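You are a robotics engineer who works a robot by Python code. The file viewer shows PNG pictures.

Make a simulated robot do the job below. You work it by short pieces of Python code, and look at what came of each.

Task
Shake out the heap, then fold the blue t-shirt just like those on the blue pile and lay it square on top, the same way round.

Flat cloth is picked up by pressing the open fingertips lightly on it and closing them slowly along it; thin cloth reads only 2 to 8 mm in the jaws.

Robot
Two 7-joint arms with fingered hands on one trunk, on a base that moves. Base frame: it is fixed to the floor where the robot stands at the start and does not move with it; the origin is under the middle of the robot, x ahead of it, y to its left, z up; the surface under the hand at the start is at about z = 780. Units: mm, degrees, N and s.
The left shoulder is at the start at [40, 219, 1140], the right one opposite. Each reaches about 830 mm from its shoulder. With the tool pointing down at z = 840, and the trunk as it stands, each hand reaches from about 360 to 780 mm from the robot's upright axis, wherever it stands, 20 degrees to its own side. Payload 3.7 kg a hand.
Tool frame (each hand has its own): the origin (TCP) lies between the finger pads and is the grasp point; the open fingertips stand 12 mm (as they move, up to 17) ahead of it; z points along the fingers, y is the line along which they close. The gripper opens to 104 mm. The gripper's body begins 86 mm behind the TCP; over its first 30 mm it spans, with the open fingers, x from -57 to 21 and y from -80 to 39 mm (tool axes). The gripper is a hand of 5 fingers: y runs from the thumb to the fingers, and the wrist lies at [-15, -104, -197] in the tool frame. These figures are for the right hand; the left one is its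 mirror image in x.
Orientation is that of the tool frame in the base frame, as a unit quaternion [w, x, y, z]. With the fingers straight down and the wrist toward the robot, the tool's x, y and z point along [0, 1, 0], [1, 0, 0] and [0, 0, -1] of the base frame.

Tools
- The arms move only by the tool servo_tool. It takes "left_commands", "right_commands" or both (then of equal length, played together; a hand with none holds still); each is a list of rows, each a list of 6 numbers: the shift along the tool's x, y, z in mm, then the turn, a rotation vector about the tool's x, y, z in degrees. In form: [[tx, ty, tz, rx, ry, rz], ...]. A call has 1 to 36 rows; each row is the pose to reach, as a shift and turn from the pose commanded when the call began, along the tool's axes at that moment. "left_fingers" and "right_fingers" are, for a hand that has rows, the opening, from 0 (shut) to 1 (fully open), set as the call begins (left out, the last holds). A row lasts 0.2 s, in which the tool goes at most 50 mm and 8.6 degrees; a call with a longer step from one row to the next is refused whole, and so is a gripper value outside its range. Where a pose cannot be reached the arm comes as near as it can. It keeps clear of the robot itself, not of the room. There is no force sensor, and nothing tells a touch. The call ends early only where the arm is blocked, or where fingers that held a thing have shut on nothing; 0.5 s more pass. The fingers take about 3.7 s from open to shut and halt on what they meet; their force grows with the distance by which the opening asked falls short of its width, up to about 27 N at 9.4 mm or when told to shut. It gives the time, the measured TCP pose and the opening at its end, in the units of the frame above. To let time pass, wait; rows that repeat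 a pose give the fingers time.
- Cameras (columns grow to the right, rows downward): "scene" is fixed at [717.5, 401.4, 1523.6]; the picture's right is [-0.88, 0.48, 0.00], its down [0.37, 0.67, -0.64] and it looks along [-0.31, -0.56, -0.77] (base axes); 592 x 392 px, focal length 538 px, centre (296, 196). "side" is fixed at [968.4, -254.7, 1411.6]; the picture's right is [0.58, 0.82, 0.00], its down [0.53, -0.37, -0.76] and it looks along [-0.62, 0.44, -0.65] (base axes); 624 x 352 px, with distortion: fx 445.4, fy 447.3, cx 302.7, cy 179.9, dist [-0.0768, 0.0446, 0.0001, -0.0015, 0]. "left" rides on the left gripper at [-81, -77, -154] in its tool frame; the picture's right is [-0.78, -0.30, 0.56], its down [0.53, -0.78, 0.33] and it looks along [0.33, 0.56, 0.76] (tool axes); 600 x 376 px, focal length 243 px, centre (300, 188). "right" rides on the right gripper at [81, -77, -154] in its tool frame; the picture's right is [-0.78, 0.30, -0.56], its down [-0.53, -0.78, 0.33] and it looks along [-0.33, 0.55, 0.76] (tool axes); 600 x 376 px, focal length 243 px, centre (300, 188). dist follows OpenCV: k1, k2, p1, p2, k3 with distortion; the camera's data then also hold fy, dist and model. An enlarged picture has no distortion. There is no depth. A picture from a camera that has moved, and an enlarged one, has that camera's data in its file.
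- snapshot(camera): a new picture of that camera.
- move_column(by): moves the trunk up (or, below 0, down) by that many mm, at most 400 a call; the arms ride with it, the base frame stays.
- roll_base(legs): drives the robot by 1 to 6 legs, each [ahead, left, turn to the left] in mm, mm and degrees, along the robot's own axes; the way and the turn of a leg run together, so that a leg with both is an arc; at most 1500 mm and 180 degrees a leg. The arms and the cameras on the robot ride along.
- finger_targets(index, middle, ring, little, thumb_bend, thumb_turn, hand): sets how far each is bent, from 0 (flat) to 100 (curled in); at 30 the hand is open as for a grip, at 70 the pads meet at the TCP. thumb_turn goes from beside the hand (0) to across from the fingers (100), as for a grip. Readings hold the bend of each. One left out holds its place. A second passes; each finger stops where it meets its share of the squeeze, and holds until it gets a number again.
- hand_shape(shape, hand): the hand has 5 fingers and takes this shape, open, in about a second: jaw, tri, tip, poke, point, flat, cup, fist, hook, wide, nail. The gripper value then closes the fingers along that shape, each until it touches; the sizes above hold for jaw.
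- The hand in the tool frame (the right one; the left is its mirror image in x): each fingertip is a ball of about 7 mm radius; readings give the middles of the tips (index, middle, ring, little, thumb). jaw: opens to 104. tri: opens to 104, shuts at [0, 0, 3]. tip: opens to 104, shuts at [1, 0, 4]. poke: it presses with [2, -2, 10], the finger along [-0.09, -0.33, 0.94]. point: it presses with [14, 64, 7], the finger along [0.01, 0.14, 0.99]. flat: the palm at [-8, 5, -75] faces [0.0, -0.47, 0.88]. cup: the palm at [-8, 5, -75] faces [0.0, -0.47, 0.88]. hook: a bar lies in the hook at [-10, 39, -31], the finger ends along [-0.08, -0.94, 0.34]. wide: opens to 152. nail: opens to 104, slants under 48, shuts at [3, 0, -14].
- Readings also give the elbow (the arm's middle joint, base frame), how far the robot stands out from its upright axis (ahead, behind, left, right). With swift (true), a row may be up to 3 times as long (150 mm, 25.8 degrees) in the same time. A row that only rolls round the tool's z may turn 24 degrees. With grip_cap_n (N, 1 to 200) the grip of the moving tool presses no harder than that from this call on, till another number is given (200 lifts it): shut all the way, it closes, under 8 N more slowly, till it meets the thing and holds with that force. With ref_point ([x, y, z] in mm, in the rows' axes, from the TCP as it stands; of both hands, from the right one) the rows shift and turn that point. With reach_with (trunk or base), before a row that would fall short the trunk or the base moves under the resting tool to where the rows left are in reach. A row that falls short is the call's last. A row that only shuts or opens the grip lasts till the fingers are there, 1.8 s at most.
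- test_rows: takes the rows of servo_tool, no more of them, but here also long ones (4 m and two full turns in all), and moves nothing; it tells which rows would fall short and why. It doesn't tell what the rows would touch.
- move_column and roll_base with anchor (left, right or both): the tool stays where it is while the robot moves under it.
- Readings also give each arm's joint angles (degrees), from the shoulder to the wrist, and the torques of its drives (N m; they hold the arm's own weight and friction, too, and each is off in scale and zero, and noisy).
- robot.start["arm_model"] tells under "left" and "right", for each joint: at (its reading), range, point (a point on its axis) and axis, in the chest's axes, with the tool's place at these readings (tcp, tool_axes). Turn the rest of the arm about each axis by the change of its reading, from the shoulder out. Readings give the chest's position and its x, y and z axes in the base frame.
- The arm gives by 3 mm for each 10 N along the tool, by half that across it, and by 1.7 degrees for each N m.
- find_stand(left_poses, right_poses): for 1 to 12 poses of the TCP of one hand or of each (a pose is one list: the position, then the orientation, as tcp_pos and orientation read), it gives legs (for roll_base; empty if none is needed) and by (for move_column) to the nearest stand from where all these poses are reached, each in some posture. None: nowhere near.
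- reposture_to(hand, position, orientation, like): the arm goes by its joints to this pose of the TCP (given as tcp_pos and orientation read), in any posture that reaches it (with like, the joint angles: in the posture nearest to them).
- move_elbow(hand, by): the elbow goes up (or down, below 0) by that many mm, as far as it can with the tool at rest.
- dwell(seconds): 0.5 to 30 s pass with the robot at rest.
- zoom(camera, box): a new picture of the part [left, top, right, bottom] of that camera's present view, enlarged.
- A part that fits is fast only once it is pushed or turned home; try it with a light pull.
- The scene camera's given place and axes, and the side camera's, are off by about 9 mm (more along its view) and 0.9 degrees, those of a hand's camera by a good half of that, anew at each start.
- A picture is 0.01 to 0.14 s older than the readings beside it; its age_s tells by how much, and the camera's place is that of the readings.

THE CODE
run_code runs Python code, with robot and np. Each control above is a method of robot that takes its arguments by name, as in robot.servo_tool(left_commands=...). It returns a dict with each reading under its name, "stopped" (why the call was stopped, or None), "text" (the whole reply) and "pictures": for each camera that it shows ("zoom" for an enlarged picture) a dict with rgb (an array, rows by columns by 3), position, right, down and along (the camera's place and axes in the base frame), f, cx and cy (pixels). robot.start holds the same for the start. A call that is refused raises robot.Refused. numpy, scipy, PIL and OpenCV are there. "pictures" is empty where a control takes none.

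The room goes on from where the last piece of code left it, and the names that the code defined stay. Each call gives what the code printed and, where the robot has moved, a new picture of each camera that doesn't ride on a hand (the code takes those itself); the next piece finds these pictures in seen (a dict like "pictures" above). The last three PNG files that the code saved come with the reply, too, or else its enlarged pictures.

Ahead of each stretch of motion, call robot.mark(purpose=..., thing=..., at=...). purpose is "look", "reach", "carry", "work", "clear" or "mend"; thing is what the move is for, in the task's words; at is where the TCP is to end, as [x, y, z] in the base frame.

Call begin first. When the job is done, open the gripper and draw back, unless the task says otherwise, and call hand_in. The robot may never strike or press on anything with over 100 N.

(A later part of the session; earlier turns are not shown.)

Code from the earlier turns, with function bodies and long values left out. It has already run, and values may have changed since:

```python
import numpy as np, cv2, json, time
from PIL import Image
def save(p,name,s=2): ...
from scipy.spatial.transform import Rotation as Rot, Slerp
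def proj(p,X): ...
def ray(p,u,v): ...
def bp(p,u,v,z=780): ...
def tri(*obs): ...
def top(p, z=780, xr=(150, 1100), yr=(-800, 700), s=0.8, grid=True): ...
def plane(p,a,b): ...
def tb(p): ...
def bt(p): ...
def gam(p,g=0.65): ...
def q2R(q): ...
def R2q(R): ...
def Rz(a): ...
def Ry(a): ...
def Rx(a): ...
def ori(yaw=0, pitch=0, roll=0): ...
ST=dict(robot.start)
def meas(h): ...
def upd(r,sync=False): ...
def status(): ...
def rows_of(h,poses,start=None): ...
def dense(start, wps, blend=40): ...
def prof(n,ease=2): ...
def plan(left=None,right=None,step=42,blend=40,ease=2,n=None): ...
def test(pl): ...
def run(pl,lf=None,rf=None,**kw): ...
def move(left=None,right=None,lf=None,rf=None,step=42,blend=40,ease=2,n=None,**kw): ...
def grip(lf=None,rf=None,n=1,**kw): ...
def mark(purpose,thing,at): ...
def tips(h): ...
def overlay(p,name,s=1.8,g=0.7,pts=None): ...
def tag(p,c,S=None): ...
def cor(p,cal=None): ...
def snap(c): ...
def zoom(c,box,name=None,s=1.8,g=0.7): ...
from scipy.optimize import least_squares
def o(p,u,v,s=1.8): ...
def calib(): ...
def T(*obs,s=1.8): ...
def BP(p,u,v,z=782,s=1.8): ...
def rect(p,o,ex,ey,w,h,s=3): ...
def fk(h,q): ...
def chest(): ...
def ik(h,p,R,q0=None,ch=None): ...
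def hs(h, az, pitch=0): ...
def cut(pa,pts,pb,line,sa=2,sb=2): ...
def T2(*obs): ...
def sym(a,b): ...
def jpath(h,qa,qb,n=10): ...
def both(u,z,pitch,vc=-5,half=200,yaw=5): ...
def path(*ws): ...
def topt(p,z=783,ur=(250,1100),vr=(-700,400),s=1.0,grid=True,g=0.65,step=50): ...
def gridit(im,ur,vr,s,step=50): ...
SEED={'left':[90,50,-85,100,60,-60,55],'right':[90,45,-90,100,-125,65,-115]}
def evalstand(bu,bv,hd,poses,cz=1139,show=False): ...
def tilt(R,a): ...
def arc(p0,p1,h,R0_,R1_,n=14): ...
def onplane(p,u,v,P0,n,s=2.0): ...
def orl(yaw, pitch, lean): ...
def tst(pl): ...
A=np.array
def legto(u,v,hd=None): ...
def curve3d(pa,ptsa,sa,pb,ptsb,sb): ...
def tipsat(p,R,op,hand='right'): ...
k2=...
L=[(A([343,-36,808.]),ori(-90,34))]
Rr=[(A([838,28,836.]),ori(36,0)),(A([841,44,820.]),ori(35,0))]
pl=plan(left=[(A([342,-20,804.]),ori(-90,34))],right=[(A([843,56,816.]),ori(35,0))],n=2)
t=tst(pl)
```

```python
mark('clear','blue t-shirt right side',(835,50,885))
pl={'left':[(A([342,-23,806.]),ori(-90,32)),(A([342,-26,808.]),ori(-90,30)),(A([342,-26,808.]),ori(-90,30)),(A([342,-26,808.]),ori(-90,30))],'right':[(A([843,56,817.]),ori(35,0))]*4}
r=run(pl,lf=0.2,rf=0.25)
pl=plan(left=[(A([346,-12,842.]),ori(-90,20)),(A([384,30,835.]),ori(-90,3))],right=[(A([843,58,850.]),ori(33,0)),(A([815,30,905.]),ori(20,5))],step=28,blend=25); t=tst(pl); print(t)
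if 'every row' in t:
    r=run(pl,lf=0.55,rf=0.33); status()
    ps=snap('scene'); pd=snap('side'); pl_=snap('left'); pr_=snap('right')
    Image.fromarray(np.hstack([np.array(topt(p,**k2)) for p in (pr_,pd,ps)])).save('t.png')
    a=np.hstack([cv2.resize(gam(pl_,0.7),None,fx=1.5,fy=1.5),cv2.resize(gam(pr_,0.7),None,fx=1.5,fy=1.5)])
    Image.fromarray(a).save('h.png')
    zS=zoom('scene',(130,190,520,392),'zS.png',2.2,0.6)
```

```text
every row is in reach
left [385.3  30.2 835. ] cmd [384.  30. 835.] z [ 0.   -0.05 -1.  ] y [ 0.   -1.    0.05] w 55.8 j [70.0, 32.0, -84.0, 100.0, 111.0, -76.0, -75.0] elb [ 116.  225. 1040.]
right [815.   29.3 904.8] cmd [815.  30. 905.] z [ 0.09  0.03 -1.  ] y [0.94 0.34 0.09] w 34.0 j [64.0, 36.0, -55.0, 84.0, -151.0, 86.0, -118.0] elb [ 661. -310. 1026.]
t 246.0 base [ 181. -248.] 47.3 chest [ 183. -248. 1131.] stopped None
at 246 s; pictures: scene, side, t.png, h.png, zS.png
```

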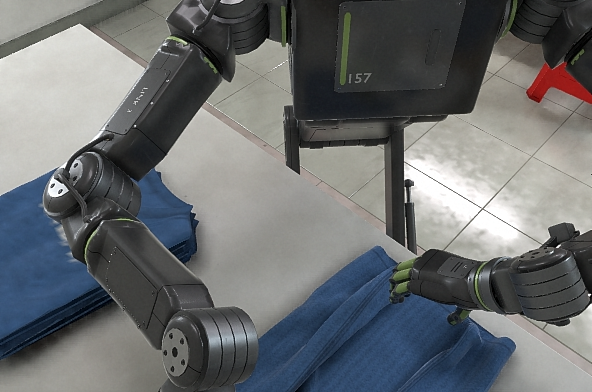

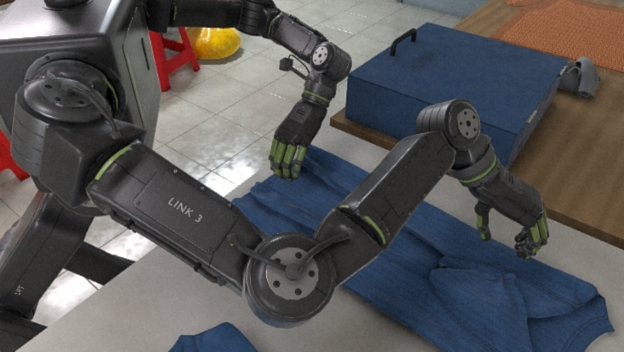

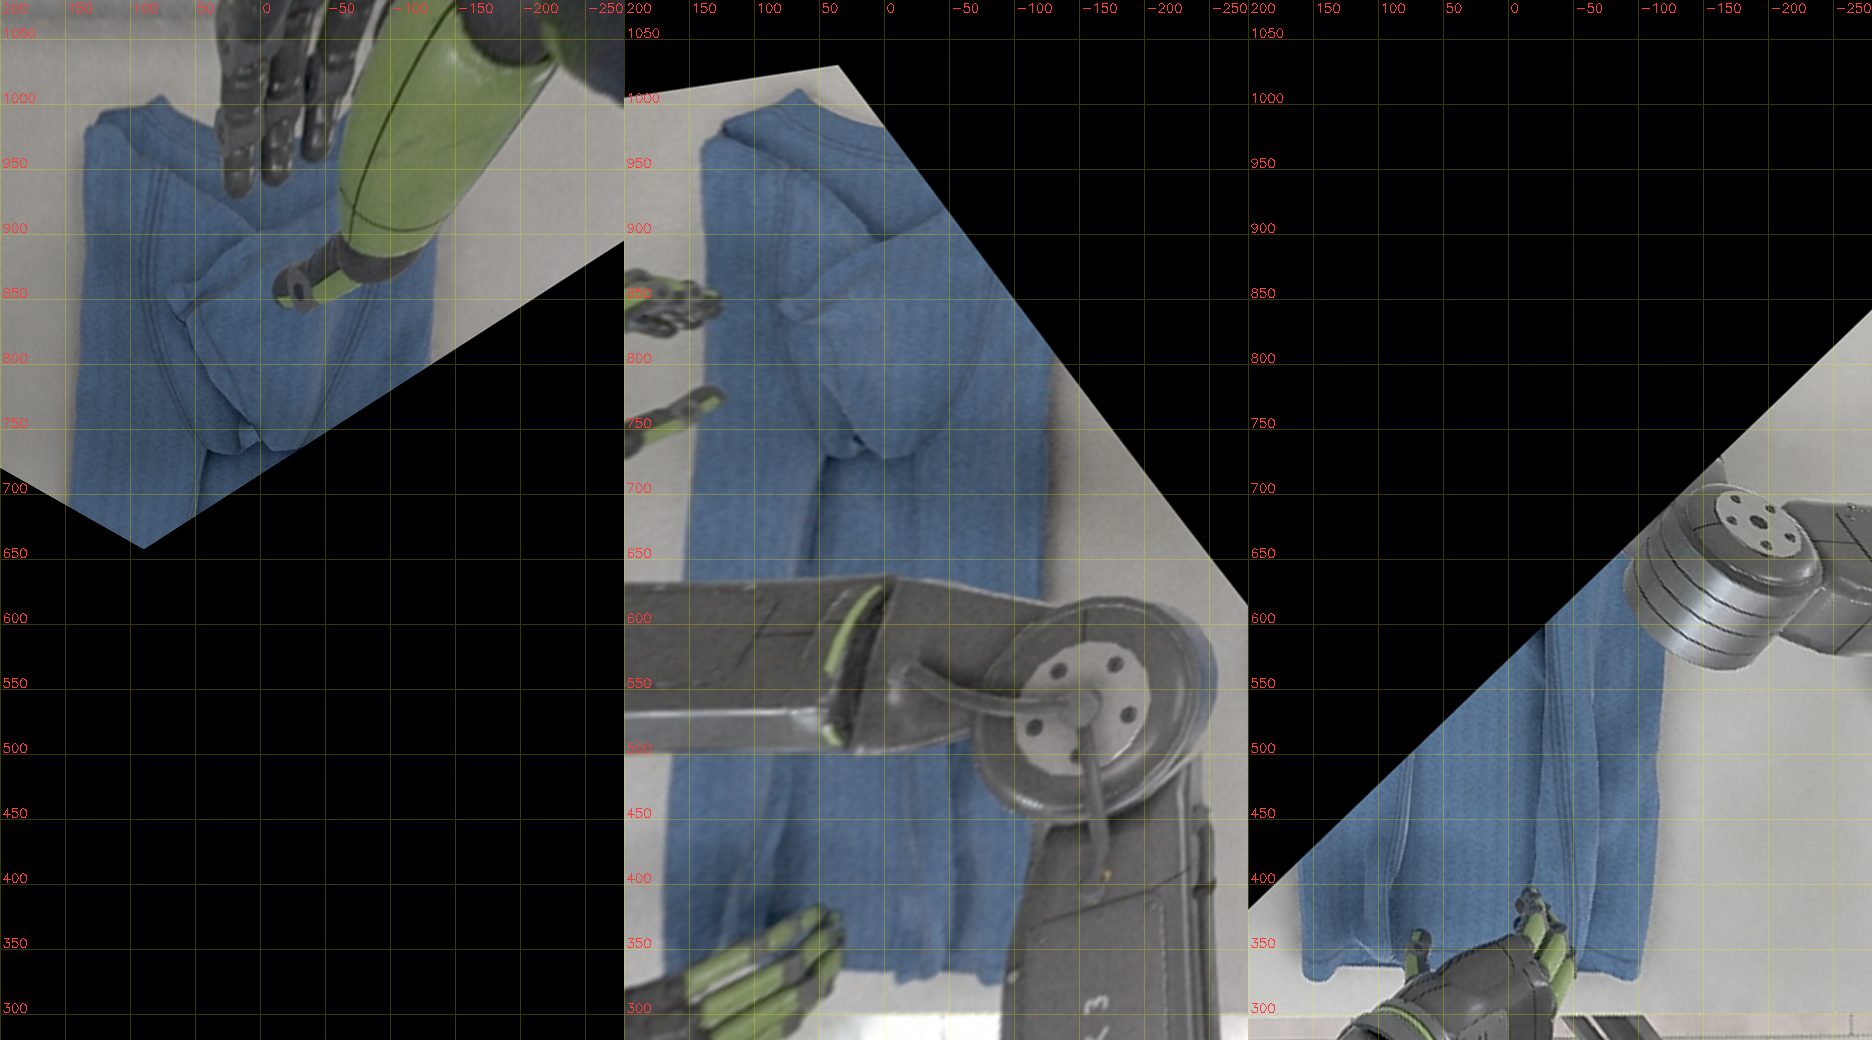

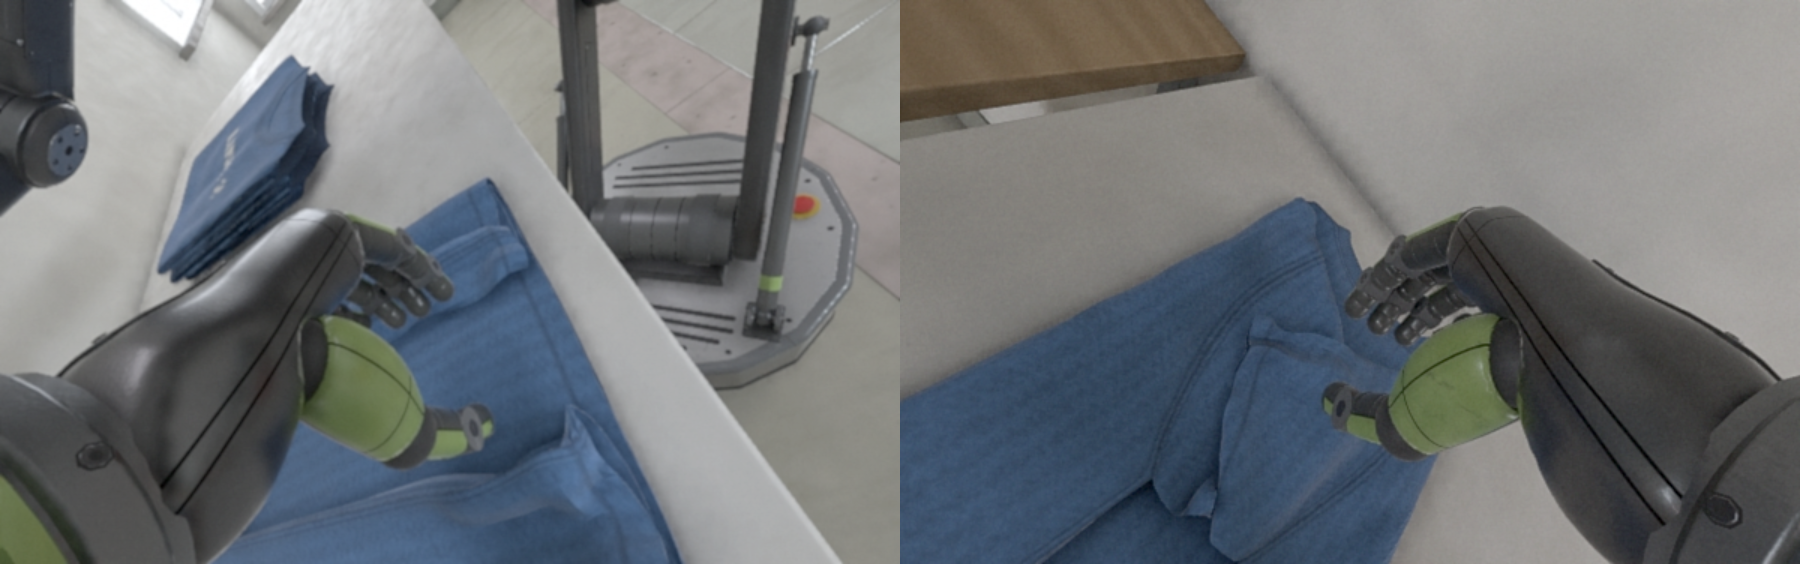

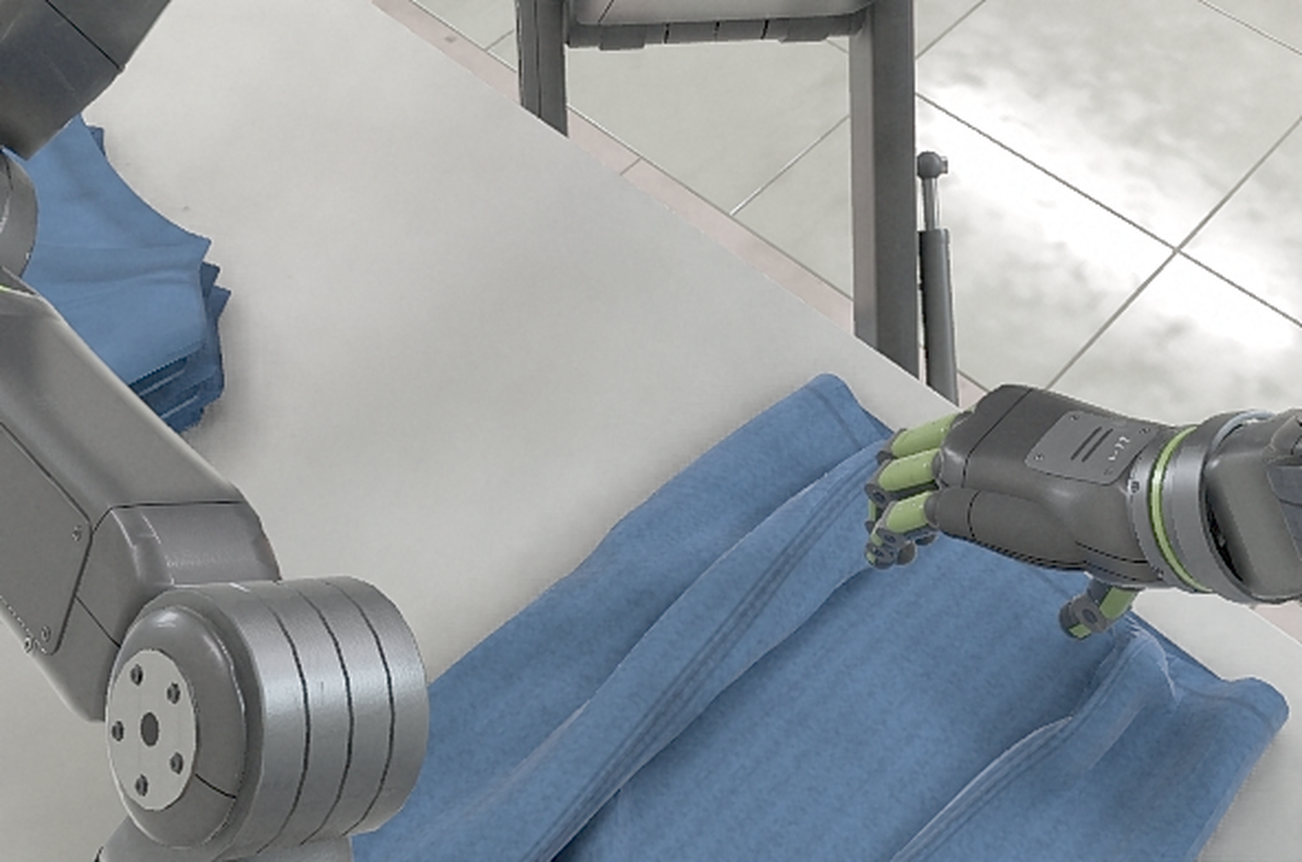

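```python
RL=ori(-90,2)
mark('work','blue t-shirt (slide the hem over the table edge)',(312,33,792))
w=[(A([386,33,800.]),RL),(A([386,33,792.5]),RL),(A([386,33,792.5]),RL)]
pl0=plan(left=[(A([386,33,802.]),RL)],n=2); 
rows=pl0['left']+w[1:]+[(A([386-74*f,33,792.5]),RL) for f in prof(6,2)]
pl={'left':rows}; t=tst(pl); print(t)
if 'every row' in t:
    r=run(pl); status()
    ps=snap('scene'); pd=snap('side'); pl_=snap('left'); pr_=snap('right')
    k2=dict(ur=(220,1020),vr=(-250,230),s=1.3,z=790)
    Image.fromarray(np.hstack([np.array(topt(p,**k2)) for p in (pr_,pd,ps)])).save('t.png')
    a=np.hstack([cv2.resize(gam(pl_,0.7),None,fx=1.5,fy=1.5),cv2.resize(gam(pr_,0.7),None,fx=1.5,fy=1.5)])
    Image.fromarray(a).save('h.png')
```

```text
every row is in reach
left [313.6  33.5 793.4] cmd [312.   33.  792.5] z [ 0.   -0.03 -1.  ] y [-0.   -1.    0.03] w 58.0 j [65.0, 43.0, -87.0, 111.0, 106.0, -72.0, -78.0] elb [  49.  230. 1030.]
right [815.1  29.3 905.1] cmd [815.  30. 905.] z [ 0.08  0.03 -1.  ] y [0.94 0.34 0.09] w 34.0 j [64.0, 36.0, -55.0, 84.0, -151.0, 85.0, -118.0] elb [ 661. -310. 1026.]
t 248.5 base [ 181. -248.] 47.3 chest [ 182. -248. 1132.] stopped None
at 249 s; pictures: scene, side, t.png, h.png
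```

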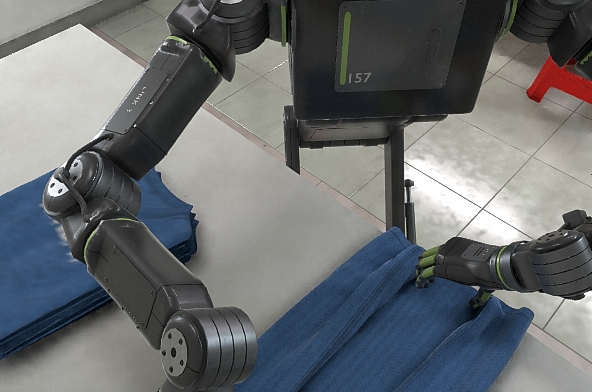

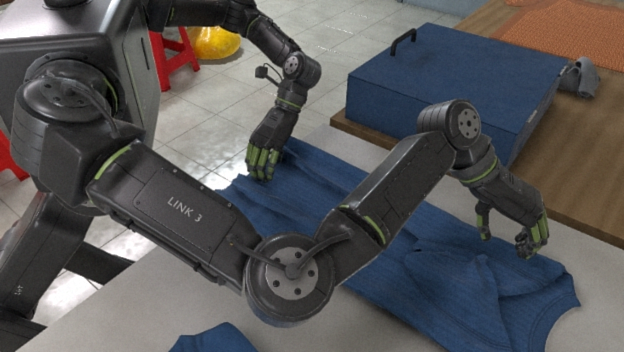

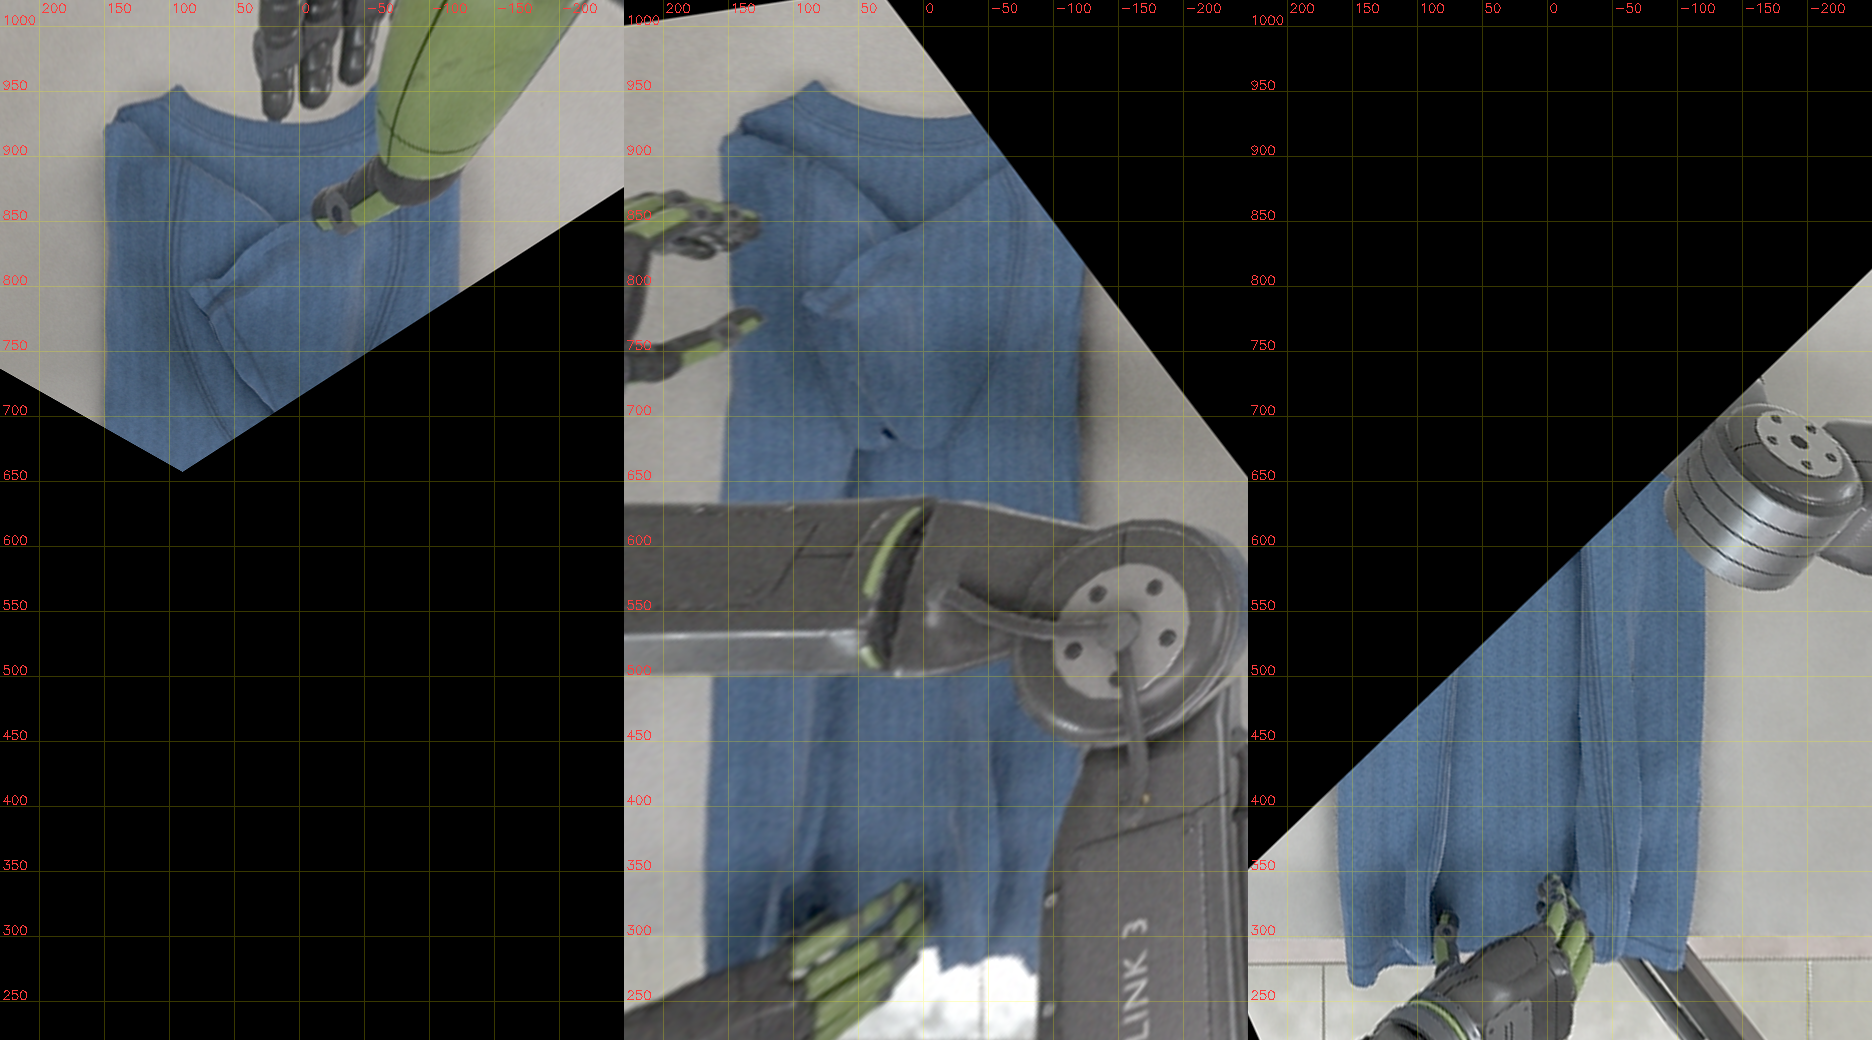

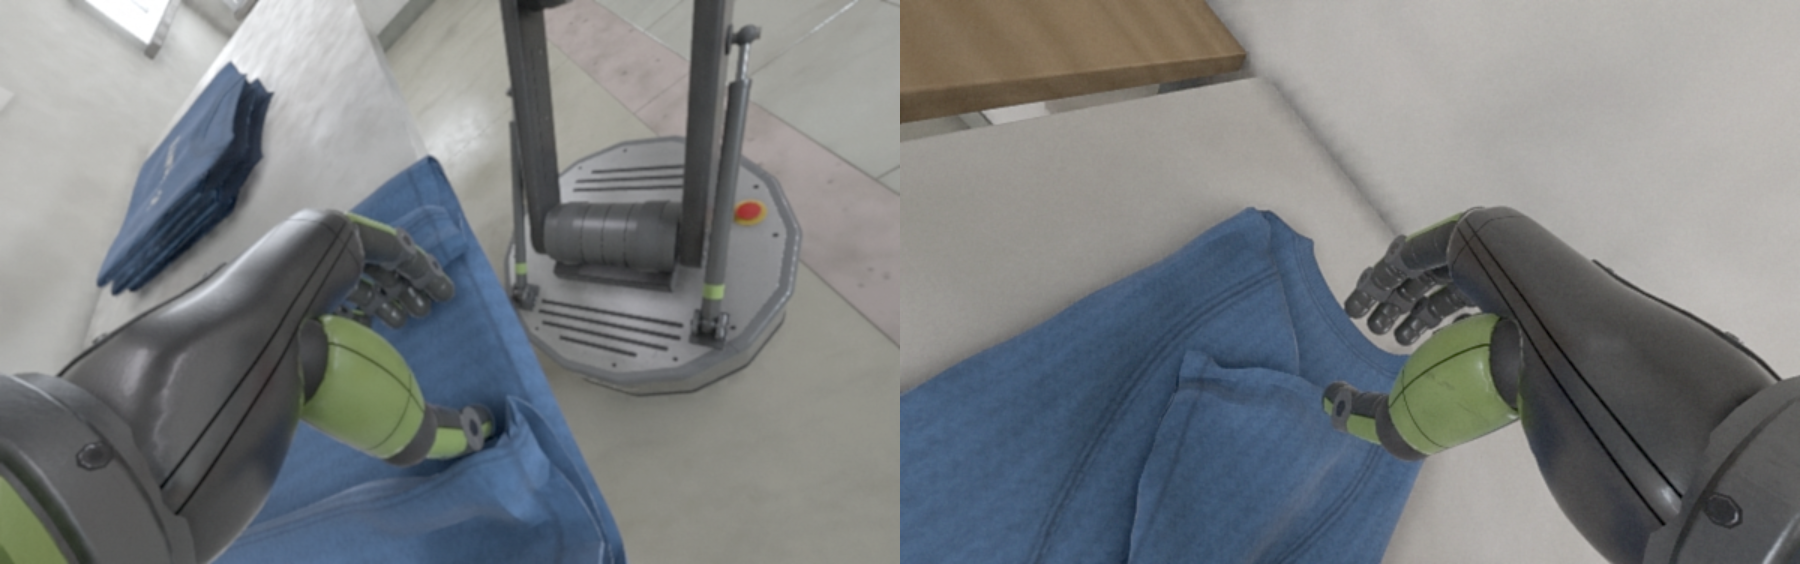

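```python
mark('work','blue t-shirt (slide the hem over the table edge)',(320,33,791))
P=[(320,33,802),(338,33,803),(343,33,795),(343,33,791),(338,33,791),(328,33,791),(321,33,791),(320,33,791),(322,33,812),(330,33,850)]
pl={'left':[(A(p,float),RL) for p in P]}; t=tst(pl); print(t)
if 'every row' in t:
    r=run(pl); status()
    ps=snap('scene'); pd=snap('side'); pl_=snap('left'); pr_=snap('right')
    Image.fromarray(np.hstack([np.array(topt(p,**k2)) for p in (pr_,pd,ps)])).save('t.png')
    zB=zoom('left',(200,60,480,376),'zB.png',2.0,0.55)
```

```text
every row is in reach
STOPPED stopped in row 3 (left hand): the held thing left the tool; the commanded pose is now the measured one
left [341.7  32.5 798.5] cmd [341.7  32.5 798.5] z [-0.   -0.04 -1.  ] y [-0.   -1.    0.04] w 55.0 j [66.0, 38.0, -86.0, 106.0, 107.0, -73.0, -77.0] elb [  76.  228. 1028.]
right [815.4  29.6 904.8] cmd [815.4  29.6 904.8] z [ 0.08  0.03 -1.  ] y [0.94 0.34 0.09] w 34.0 j [64.0, 36.0, -55.0, 84.0, -151.0, 85.0, -118.0] elb [ 661. -310. 1026.]
t 249.7 base [ 181. -248.] 47.3 chest [ 183. -248. 1132.] stopped stopped in row 3 (left hand): the held thing left the tool; the commanded pose is now the measured one
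at 250 s; pictures: scene, side, t.png, zB.png
```

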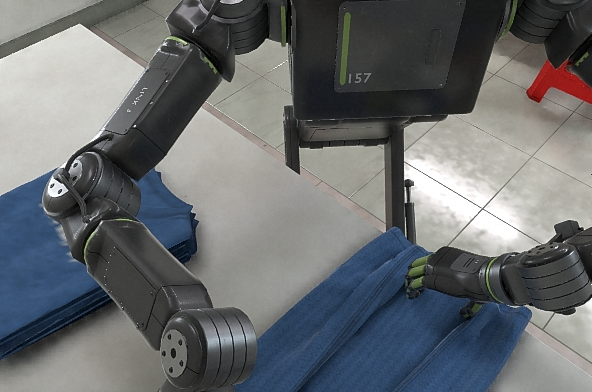

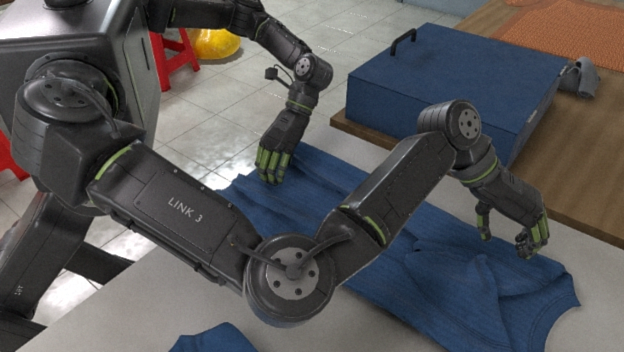

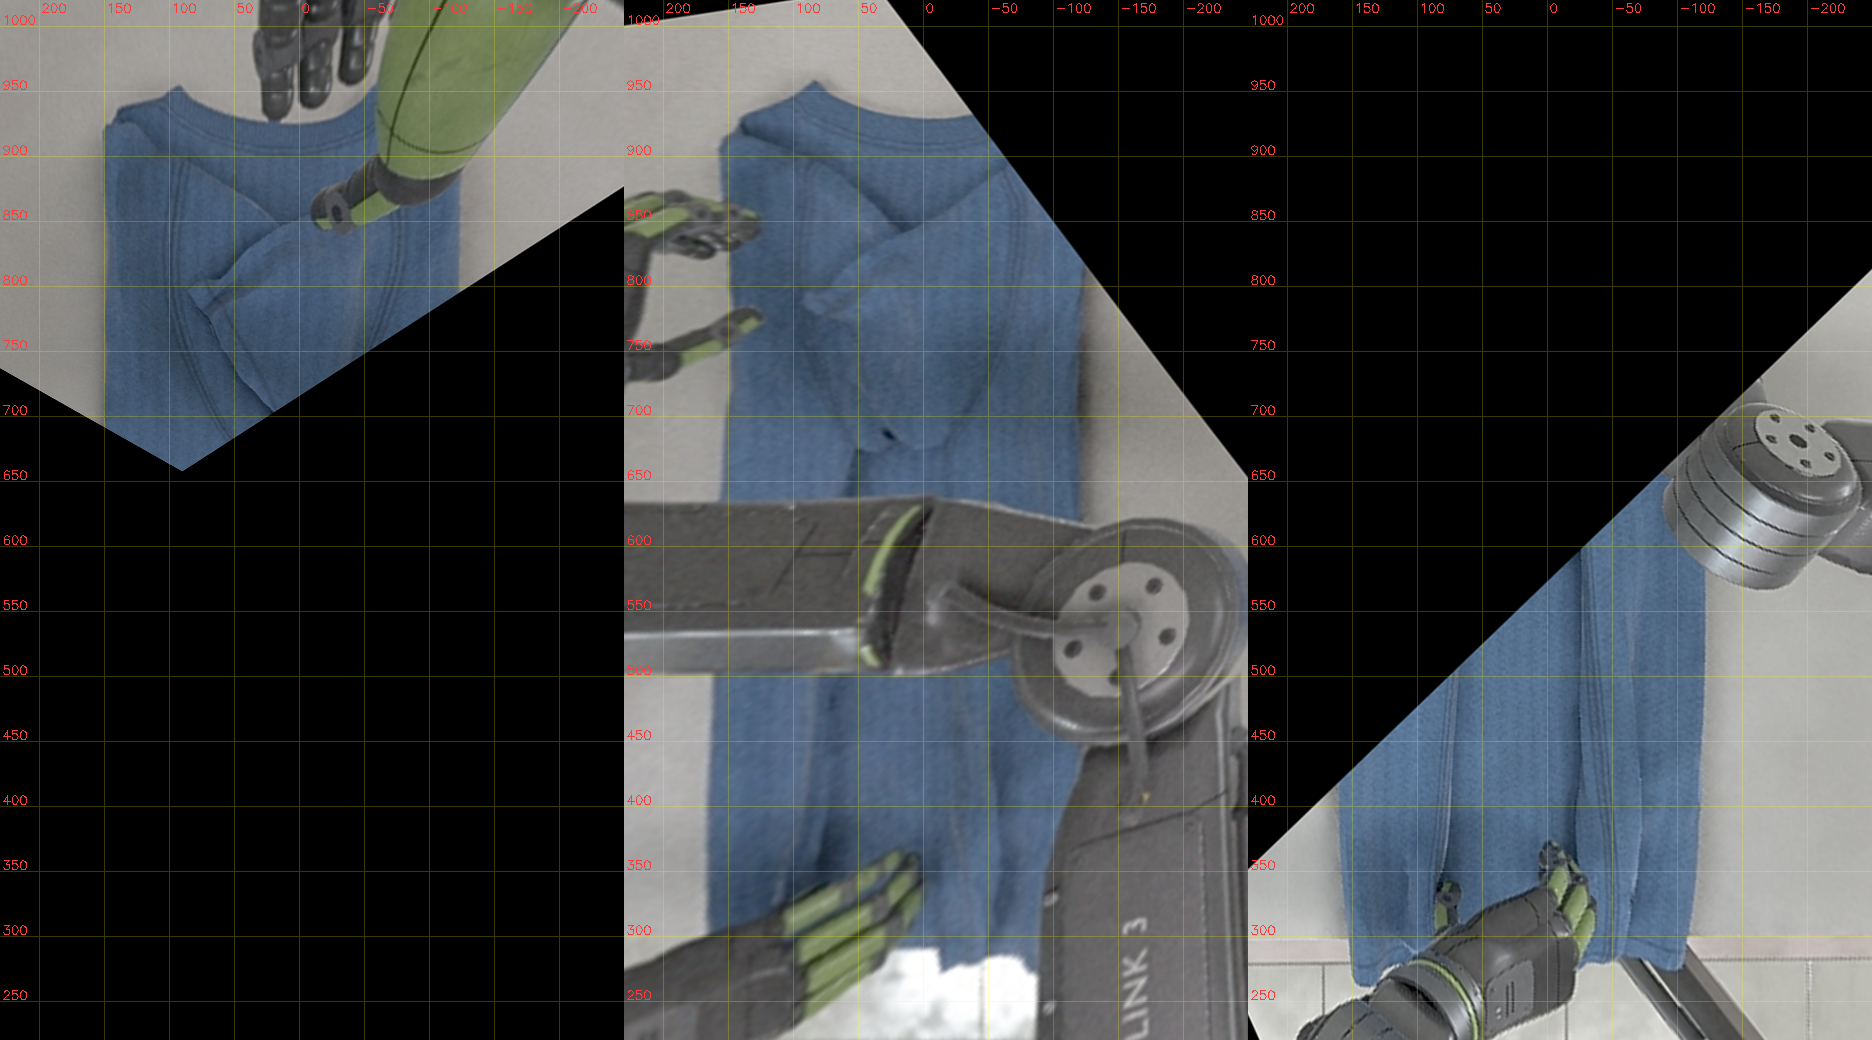

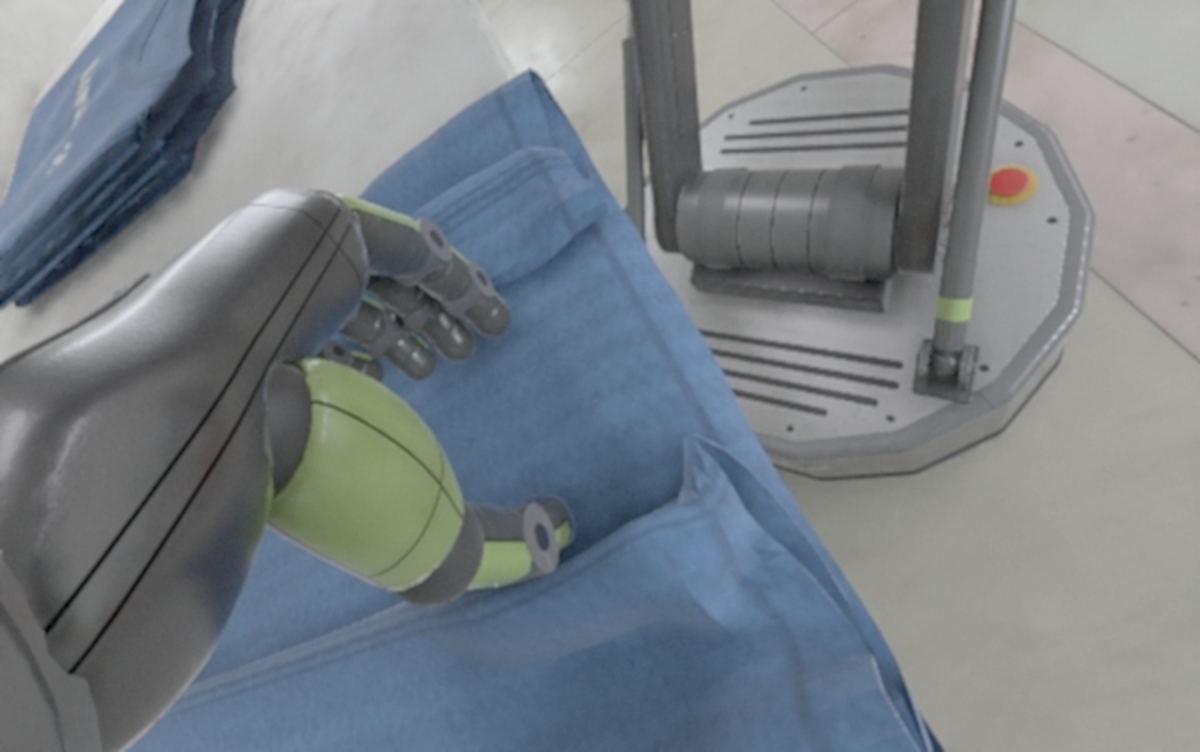

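```python
P=[(343,33,793),(343,33,791),(338,33,791),(328,33,791),(320,33,791),(318,33,791)]
pl={'left':[(A(p,float),RL) for p in P]}
r=run(pl)
mark('clear','blue t-shirt',(335,33,860))
r=move(left=[(A([320,33,825.]),RL),(A([340,33,865.]),ori(-80,2))],lf=0.64,step=30,blend=15); status()
ps=snap('scene'); pd=snap('side'); pl_=snap('left'); pr_=snap('right')
Image.fromarray(np.hstack([np.array(topt(p,**k2)) for p in (pr_,pd,ps)])).save('t.png')
zB=zoom('left',(200,60,480,376),'zB.png',2.0,0.55)
```

```text
left [339.3  33.2 865.8] cmd [340.  33. 865.] z [ 0.   -0.03 -1.  ] y [ 0.17 -0.98  0.03] w 65.8 j [72.0, 44.0, -82.0, 114.0, 110.0, -72.0, -63.0] elb [  56.  238. 1059.]
right [814.8  29.6 905.2] cmd [815.4  29.6 904.8] z [ 0.08  0.03 -1.  ] y [0.94 0.34 0.09] w 34.0 j [64.0, 36.0, -55.0, 84.0, -151.0, 85.0, -118.0] elb [ 661. -310. 1026.]
t 252.8 base [ 181. -248.] 47.3 chest [ 182. -248. 1132.] stopped None
at 253 s; pictures: scene, side, t.png, zB.png
```

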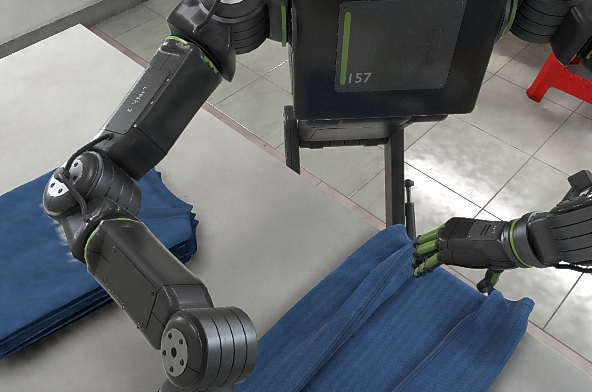

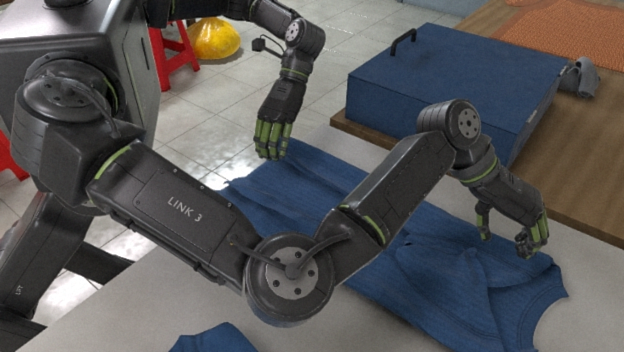

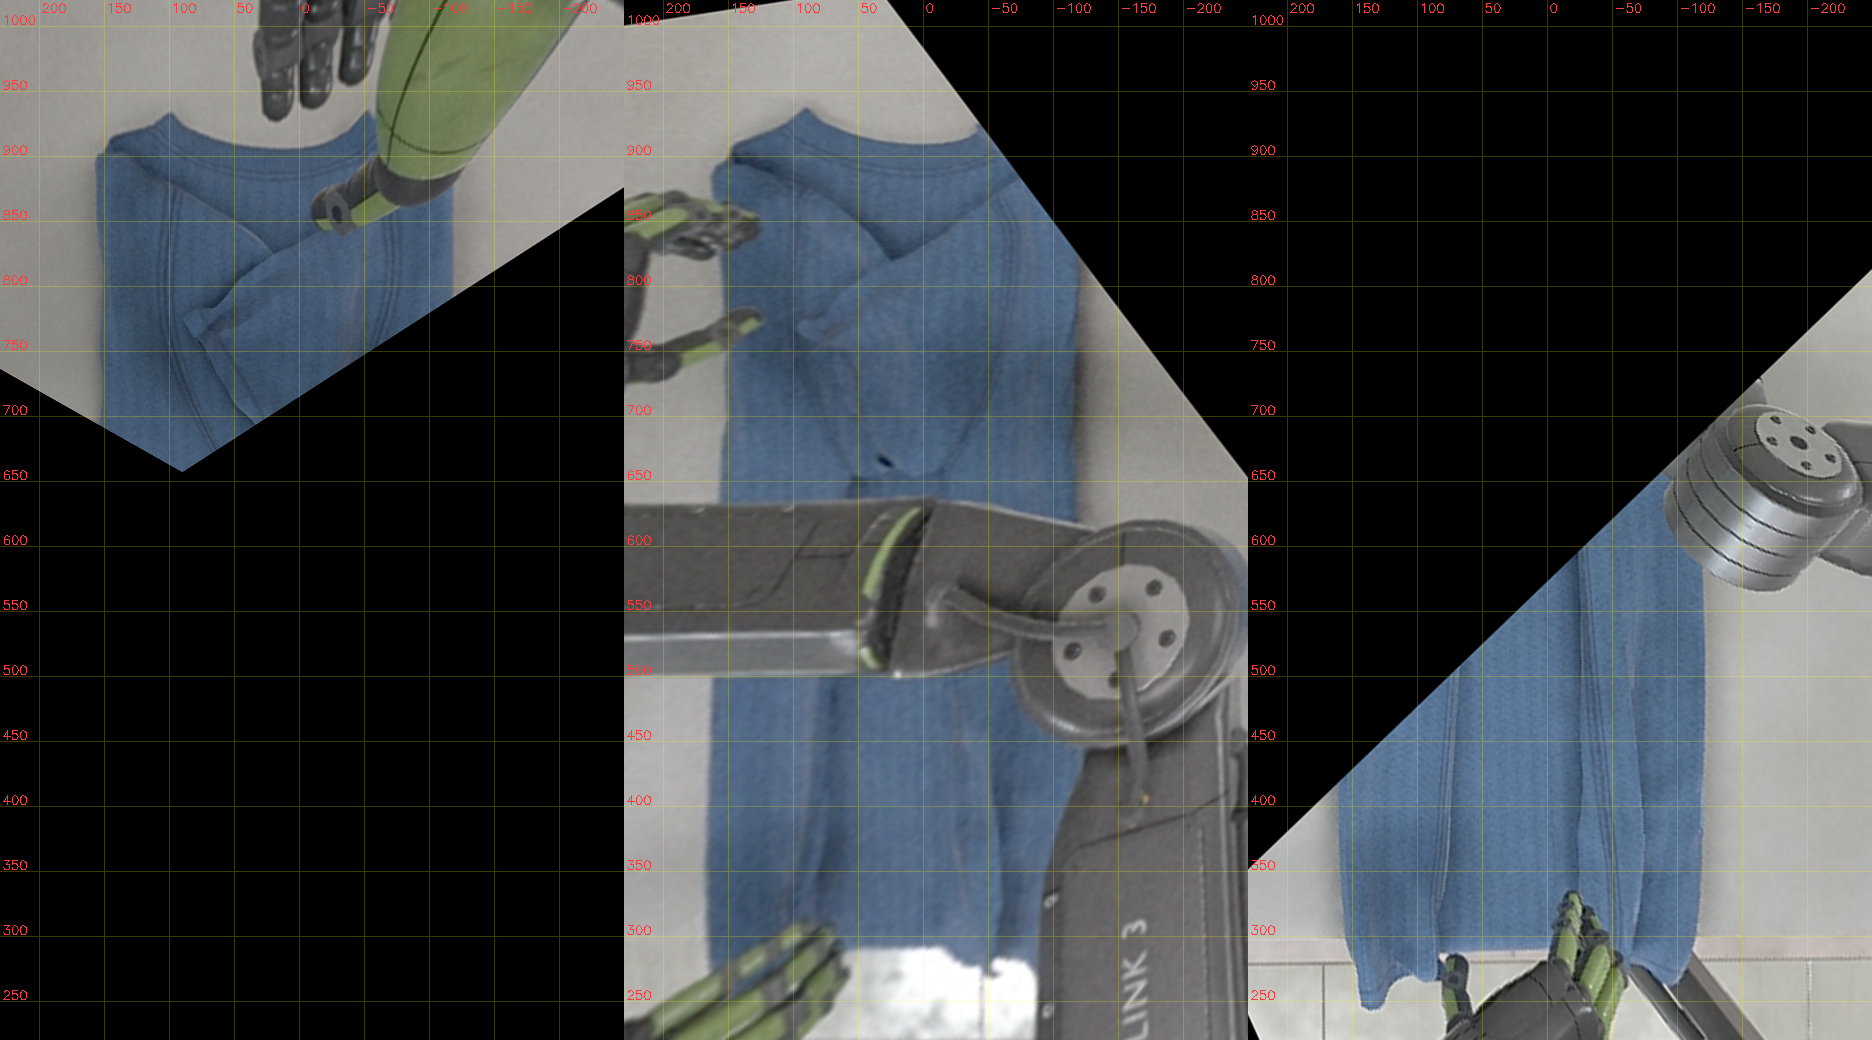

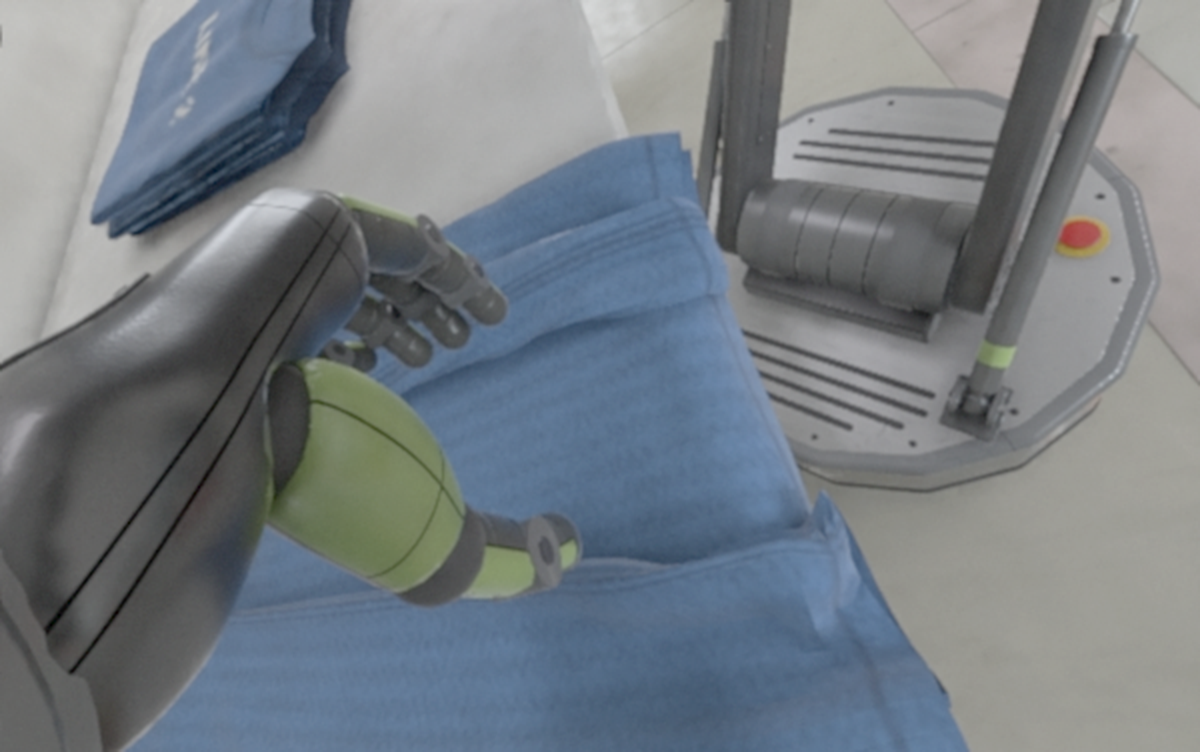

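```python
def curbase():
    x,y,h=ST['robot x, y, heading']; b=bt([x,y,0]); return A([b[0],b[1],0.]),h-17
def asif(pl,bu,bv,hd):
    b,h=curbase(); M=Rz(h-hd)
    return {k:[(b+M@(p-A([bu,bv,0.])),M@R) for p,R in v] for k,v in pl.items()}
def tstfull(pl):
    r=robot.test_rows(**{h+'_commands':rows_of(h,v) for h,v in pl.items()}); return r['text']
def W(u,z,p,vl=128,vr=-88,yaw=0): return {'left':(A([u,vl,z],float),ori(-yaw,p)),'right':(A([u,vr,z],float),ori(yaw,p))}
seq=[W(760,880,3),W(885,830,3),W(885,790,3),W(860,850,10),W(760,860,30),W(660,860,42),W(650,800,70),W(670,785,75),W(700,900,50),W(760,1100,35),W(800,1200,35)]
for n in (3,6,8,11):
    pl=asif(path(*seq[:n]),190,-25,0)
    print(n,[l[:330] for l in tstfull(pl).split('\n') if 'fingertips' not in l])
print(SEED)
```

```text
3 ['every row is in reach']
6 ['right hand would fall short: row 6 (row 6: joint 3, 5 at its end (1 is at the shoulder); short by 55.0 mm and 7.0 degrees; another posture of the arm reaches the last pose; with reach_with the robot looks for a place from which the rows are in reach)']
8 ['right hand would fall short: row 6, 7, 8 (row 6: joint 3, 5 at its end (1 is at the shoulder); short by 55.0 mm and 7.0 degrees; another posture of the arm reaches the last pose; with reach_with the robot looks for a place from which the rows are in reach)']
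11 ['right hand would fall short: row 6, 7, 8, 9 (row 6: joint 3, 5 at its end (1 is at the shoulder); short by 55.0 mm and 7.0 degrees; another posture of the arm reaches the last pose; with reach_with the robot looks for a place from which the rows are in reach)']
{'left': [90, 50, -85, 100, 60, -60, 55], 'right': [100, 40, -100, 95, -106, 64, -122]}
at 253 s; pictures: scene, side
```

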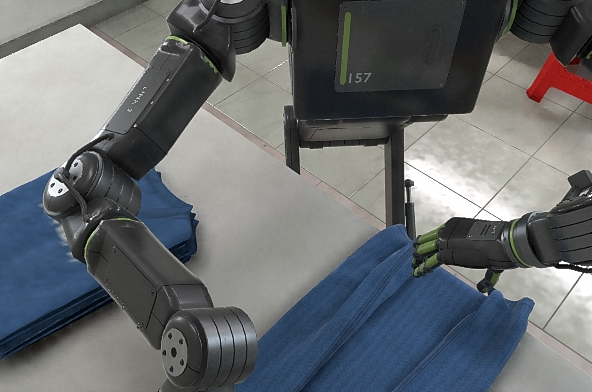

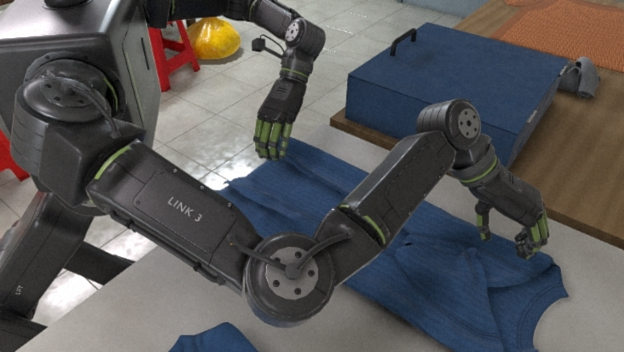

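```python
def fam(h,p,R,bu,bv,hd,cz=1135,j3s=(-130,-110,-90,-70,-50,-30),seeds=None):
    c=A([bu+3,bv,cz]); C=Rz(hd); pp=C.T@(p-c); RR=C.T@R; out=[]
    sg=-1 if h=='right' else 1
    for j3 in j3s:
        def f(x):
            q=np.r_[x[:2],j3,x[2:]]; a,Ra,_=fk(h,q); return np.r_[a-pp,Rot.from_matrix(RR.T@Ra).as_rotvec(degrees=True)*4]
        r=least_squares(f,[60,40,90,sg*120,-sg*50,sg*100]); x=r.x; q=np.r_[x[:2],j3,x[2:]]
        q=(q+180)%360-180
        if q[5]*sg>0: q[4]=(q[4]+360)%360-180; q[5]=-q[5]; q[6]=(q[6]+360)%360-180
        out.append((q.round().astype(int).tolist(),round(np.linalg.norm(r.fun)),(fk(h,q)[2][3]@C.T+c).round().astype(int).tolist()))
    return out
for w in [W(885,790,3),W(760,860,30),W(660,860,42),W(660,790,70),W(800,1200,35)]:
    print(w['right'][0])
    for o in fam('right',*w['right'],190,-25,0): print('  R',o)
    for o in fam('left',*w['left'],190,-25,0,j3s=(-110,-70,-30)): print('  L',o)
```

```text
[885. -88. 790.]
  R ([88, 2, -130, 45, -102, 35, -115], 0, [548, -242, 1113])
  R ([81, 6, -110, 45, -118, 42, -120], 0, [543, -260, 1082])
  R ([74, 7, -90, 45, -132, 49, -126], 0, [535, -266, 1049])
  R ([66, 6, -70, 45, -146, 54, -134], 0, [525, -260, 1016])
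  R ([60, 2, -50, 45, -160, 58, -143], 0, [512, -242, 988])
  R ([55, -4, -30, 45, -175, 60, -153], 0, [499, -214, 968])
  L ([82, 19, -110, 53, 63, -38, 56], 0, [533, 278, 1089])
  L ([65, 19, -70, 53, 40, -52, 41], 0, [512, 278, 1015])
  L ([52, 8, -30, 53, 15, -61, 21], 0, [490, 227, 956])
[760. -88. 860.]
  R ([97, 19, -130, 106, -168, 73, -55], 0, [535, -331, 1160])
  R ([81, 27, -110, 106, -175, 76, -73], 0, [518, -371, 1086])
  R ([65, 29, -90, 106, 178, 76, -90], 0, [490, -383, 1016])
  R ([49, 27, -70, 106, 171, 75, -106], 0, [455, -371, 949])
  R ([33, 19, -50, 106, 164, 71, -124], 0, [410, -331, 888])
  R ([20, 3, -30, 106, 158, 64, -147], 0, [355, -249, 843])
  L ([81, 43, -110, 111, 0, -67, 104], 0, [472, 395, 1091])
  L ([49, 43, -70, 111, -4, -66, 77], 0, [421, 395, 981])
  L ([21, 22, -30, 111, -8, -62, 40], 0, [355, 306, 865])
[660. -88. 860.]
  R ([85, 19, -130, 123, 172, 104, -54], 0, [532, -336, 1095])
  R ([66, 29, -110, 123, 158, 98, -75], 0, [490, -383, 1015])
  R ([48, 32, -90, 123, 149, 91, -90], 0, [438, -396, 948])
  R ([29, 29, -70, 123, 142, 80, -105], 0, [376, -383, 889])
  R ([11, 19, -50, 123, 137, 67, -121], 0, [301, -336, 839])
  R ([-6, -1, -30, 123, 137, 47, -146], 0, [213, -229, 819])
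  L ([65, 48, -110, 129, -28, -86, 107], 0, [432, 419, 1036])
  L ([30, 48, -70, 129, -34, -73, 85], 0, [350, 419, 946])
  L ([-2, 26, -30, 129, -33, -53, 52], 0, [239, 325, 847])
[660. -88. 790.]
  R ([57, 16, -130, 92, 131, 112, -54], 0, [483, -316, 956])
  R ([43, 23, -110, 92, 114, 99, -63], 0, [431, -352, 914])
  R ([29, 26, -90, 92, 101, 85, -67], 0, [373, -363, 878])
  R ([14, 23, -70, 92, 88, 71, -68], 0, [312, -352, 848])
  R ([1, 16, -50, 92, 73, 55, -65], 0, [249, -317, 827])
  R ([-10, 3, -30, 92, 47, 39, -53], 0, [192, -249, 820])
  L ([43, 38, -110, 97, -70, -96, 125], 0, [406, 372, 940])
  L ([14, 38, -70, 97, -90, -71, 120], 0, [303, 372, 883])
  L ([-10, 19, -30, 97, -121, -42, 130], 0, [195, 287, 834])
[ 800.  -88. 1200.]
  R ([144, 17, -130, 98, -120, 51, -81], 0, [423, -324, 1376])
  R ([129, 25, -110, 98, -128, 65, -93], 0, [463, -362, 1318])
  R ([114, 27, -90, 98, -136, 76, -103], 0, [496, -373, 1254])
  R ([99, 25, -70, 98, -146, 85, -115], 0, [521, -361, 1188])
  R ([84, 17, -50, 98, -159, 93, -130], 0, [538, -324, 1119])
  R ([72, 3, -30, 98, -177, 97, -150], 0, [538, -250, 1056])
  L ([129, 40, -110, 104, 51, -60, 79], 0, [433, 383, 1292])
  L ([99, 40, -70, 104, 40, -78, 61], 0, [481, 383, 1183])
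  L ([73, 21, -30, 104, 18, -93, 33], 0, [523, 296, 1064])
at 253 s; pictures: none, as the robot has not moved
```

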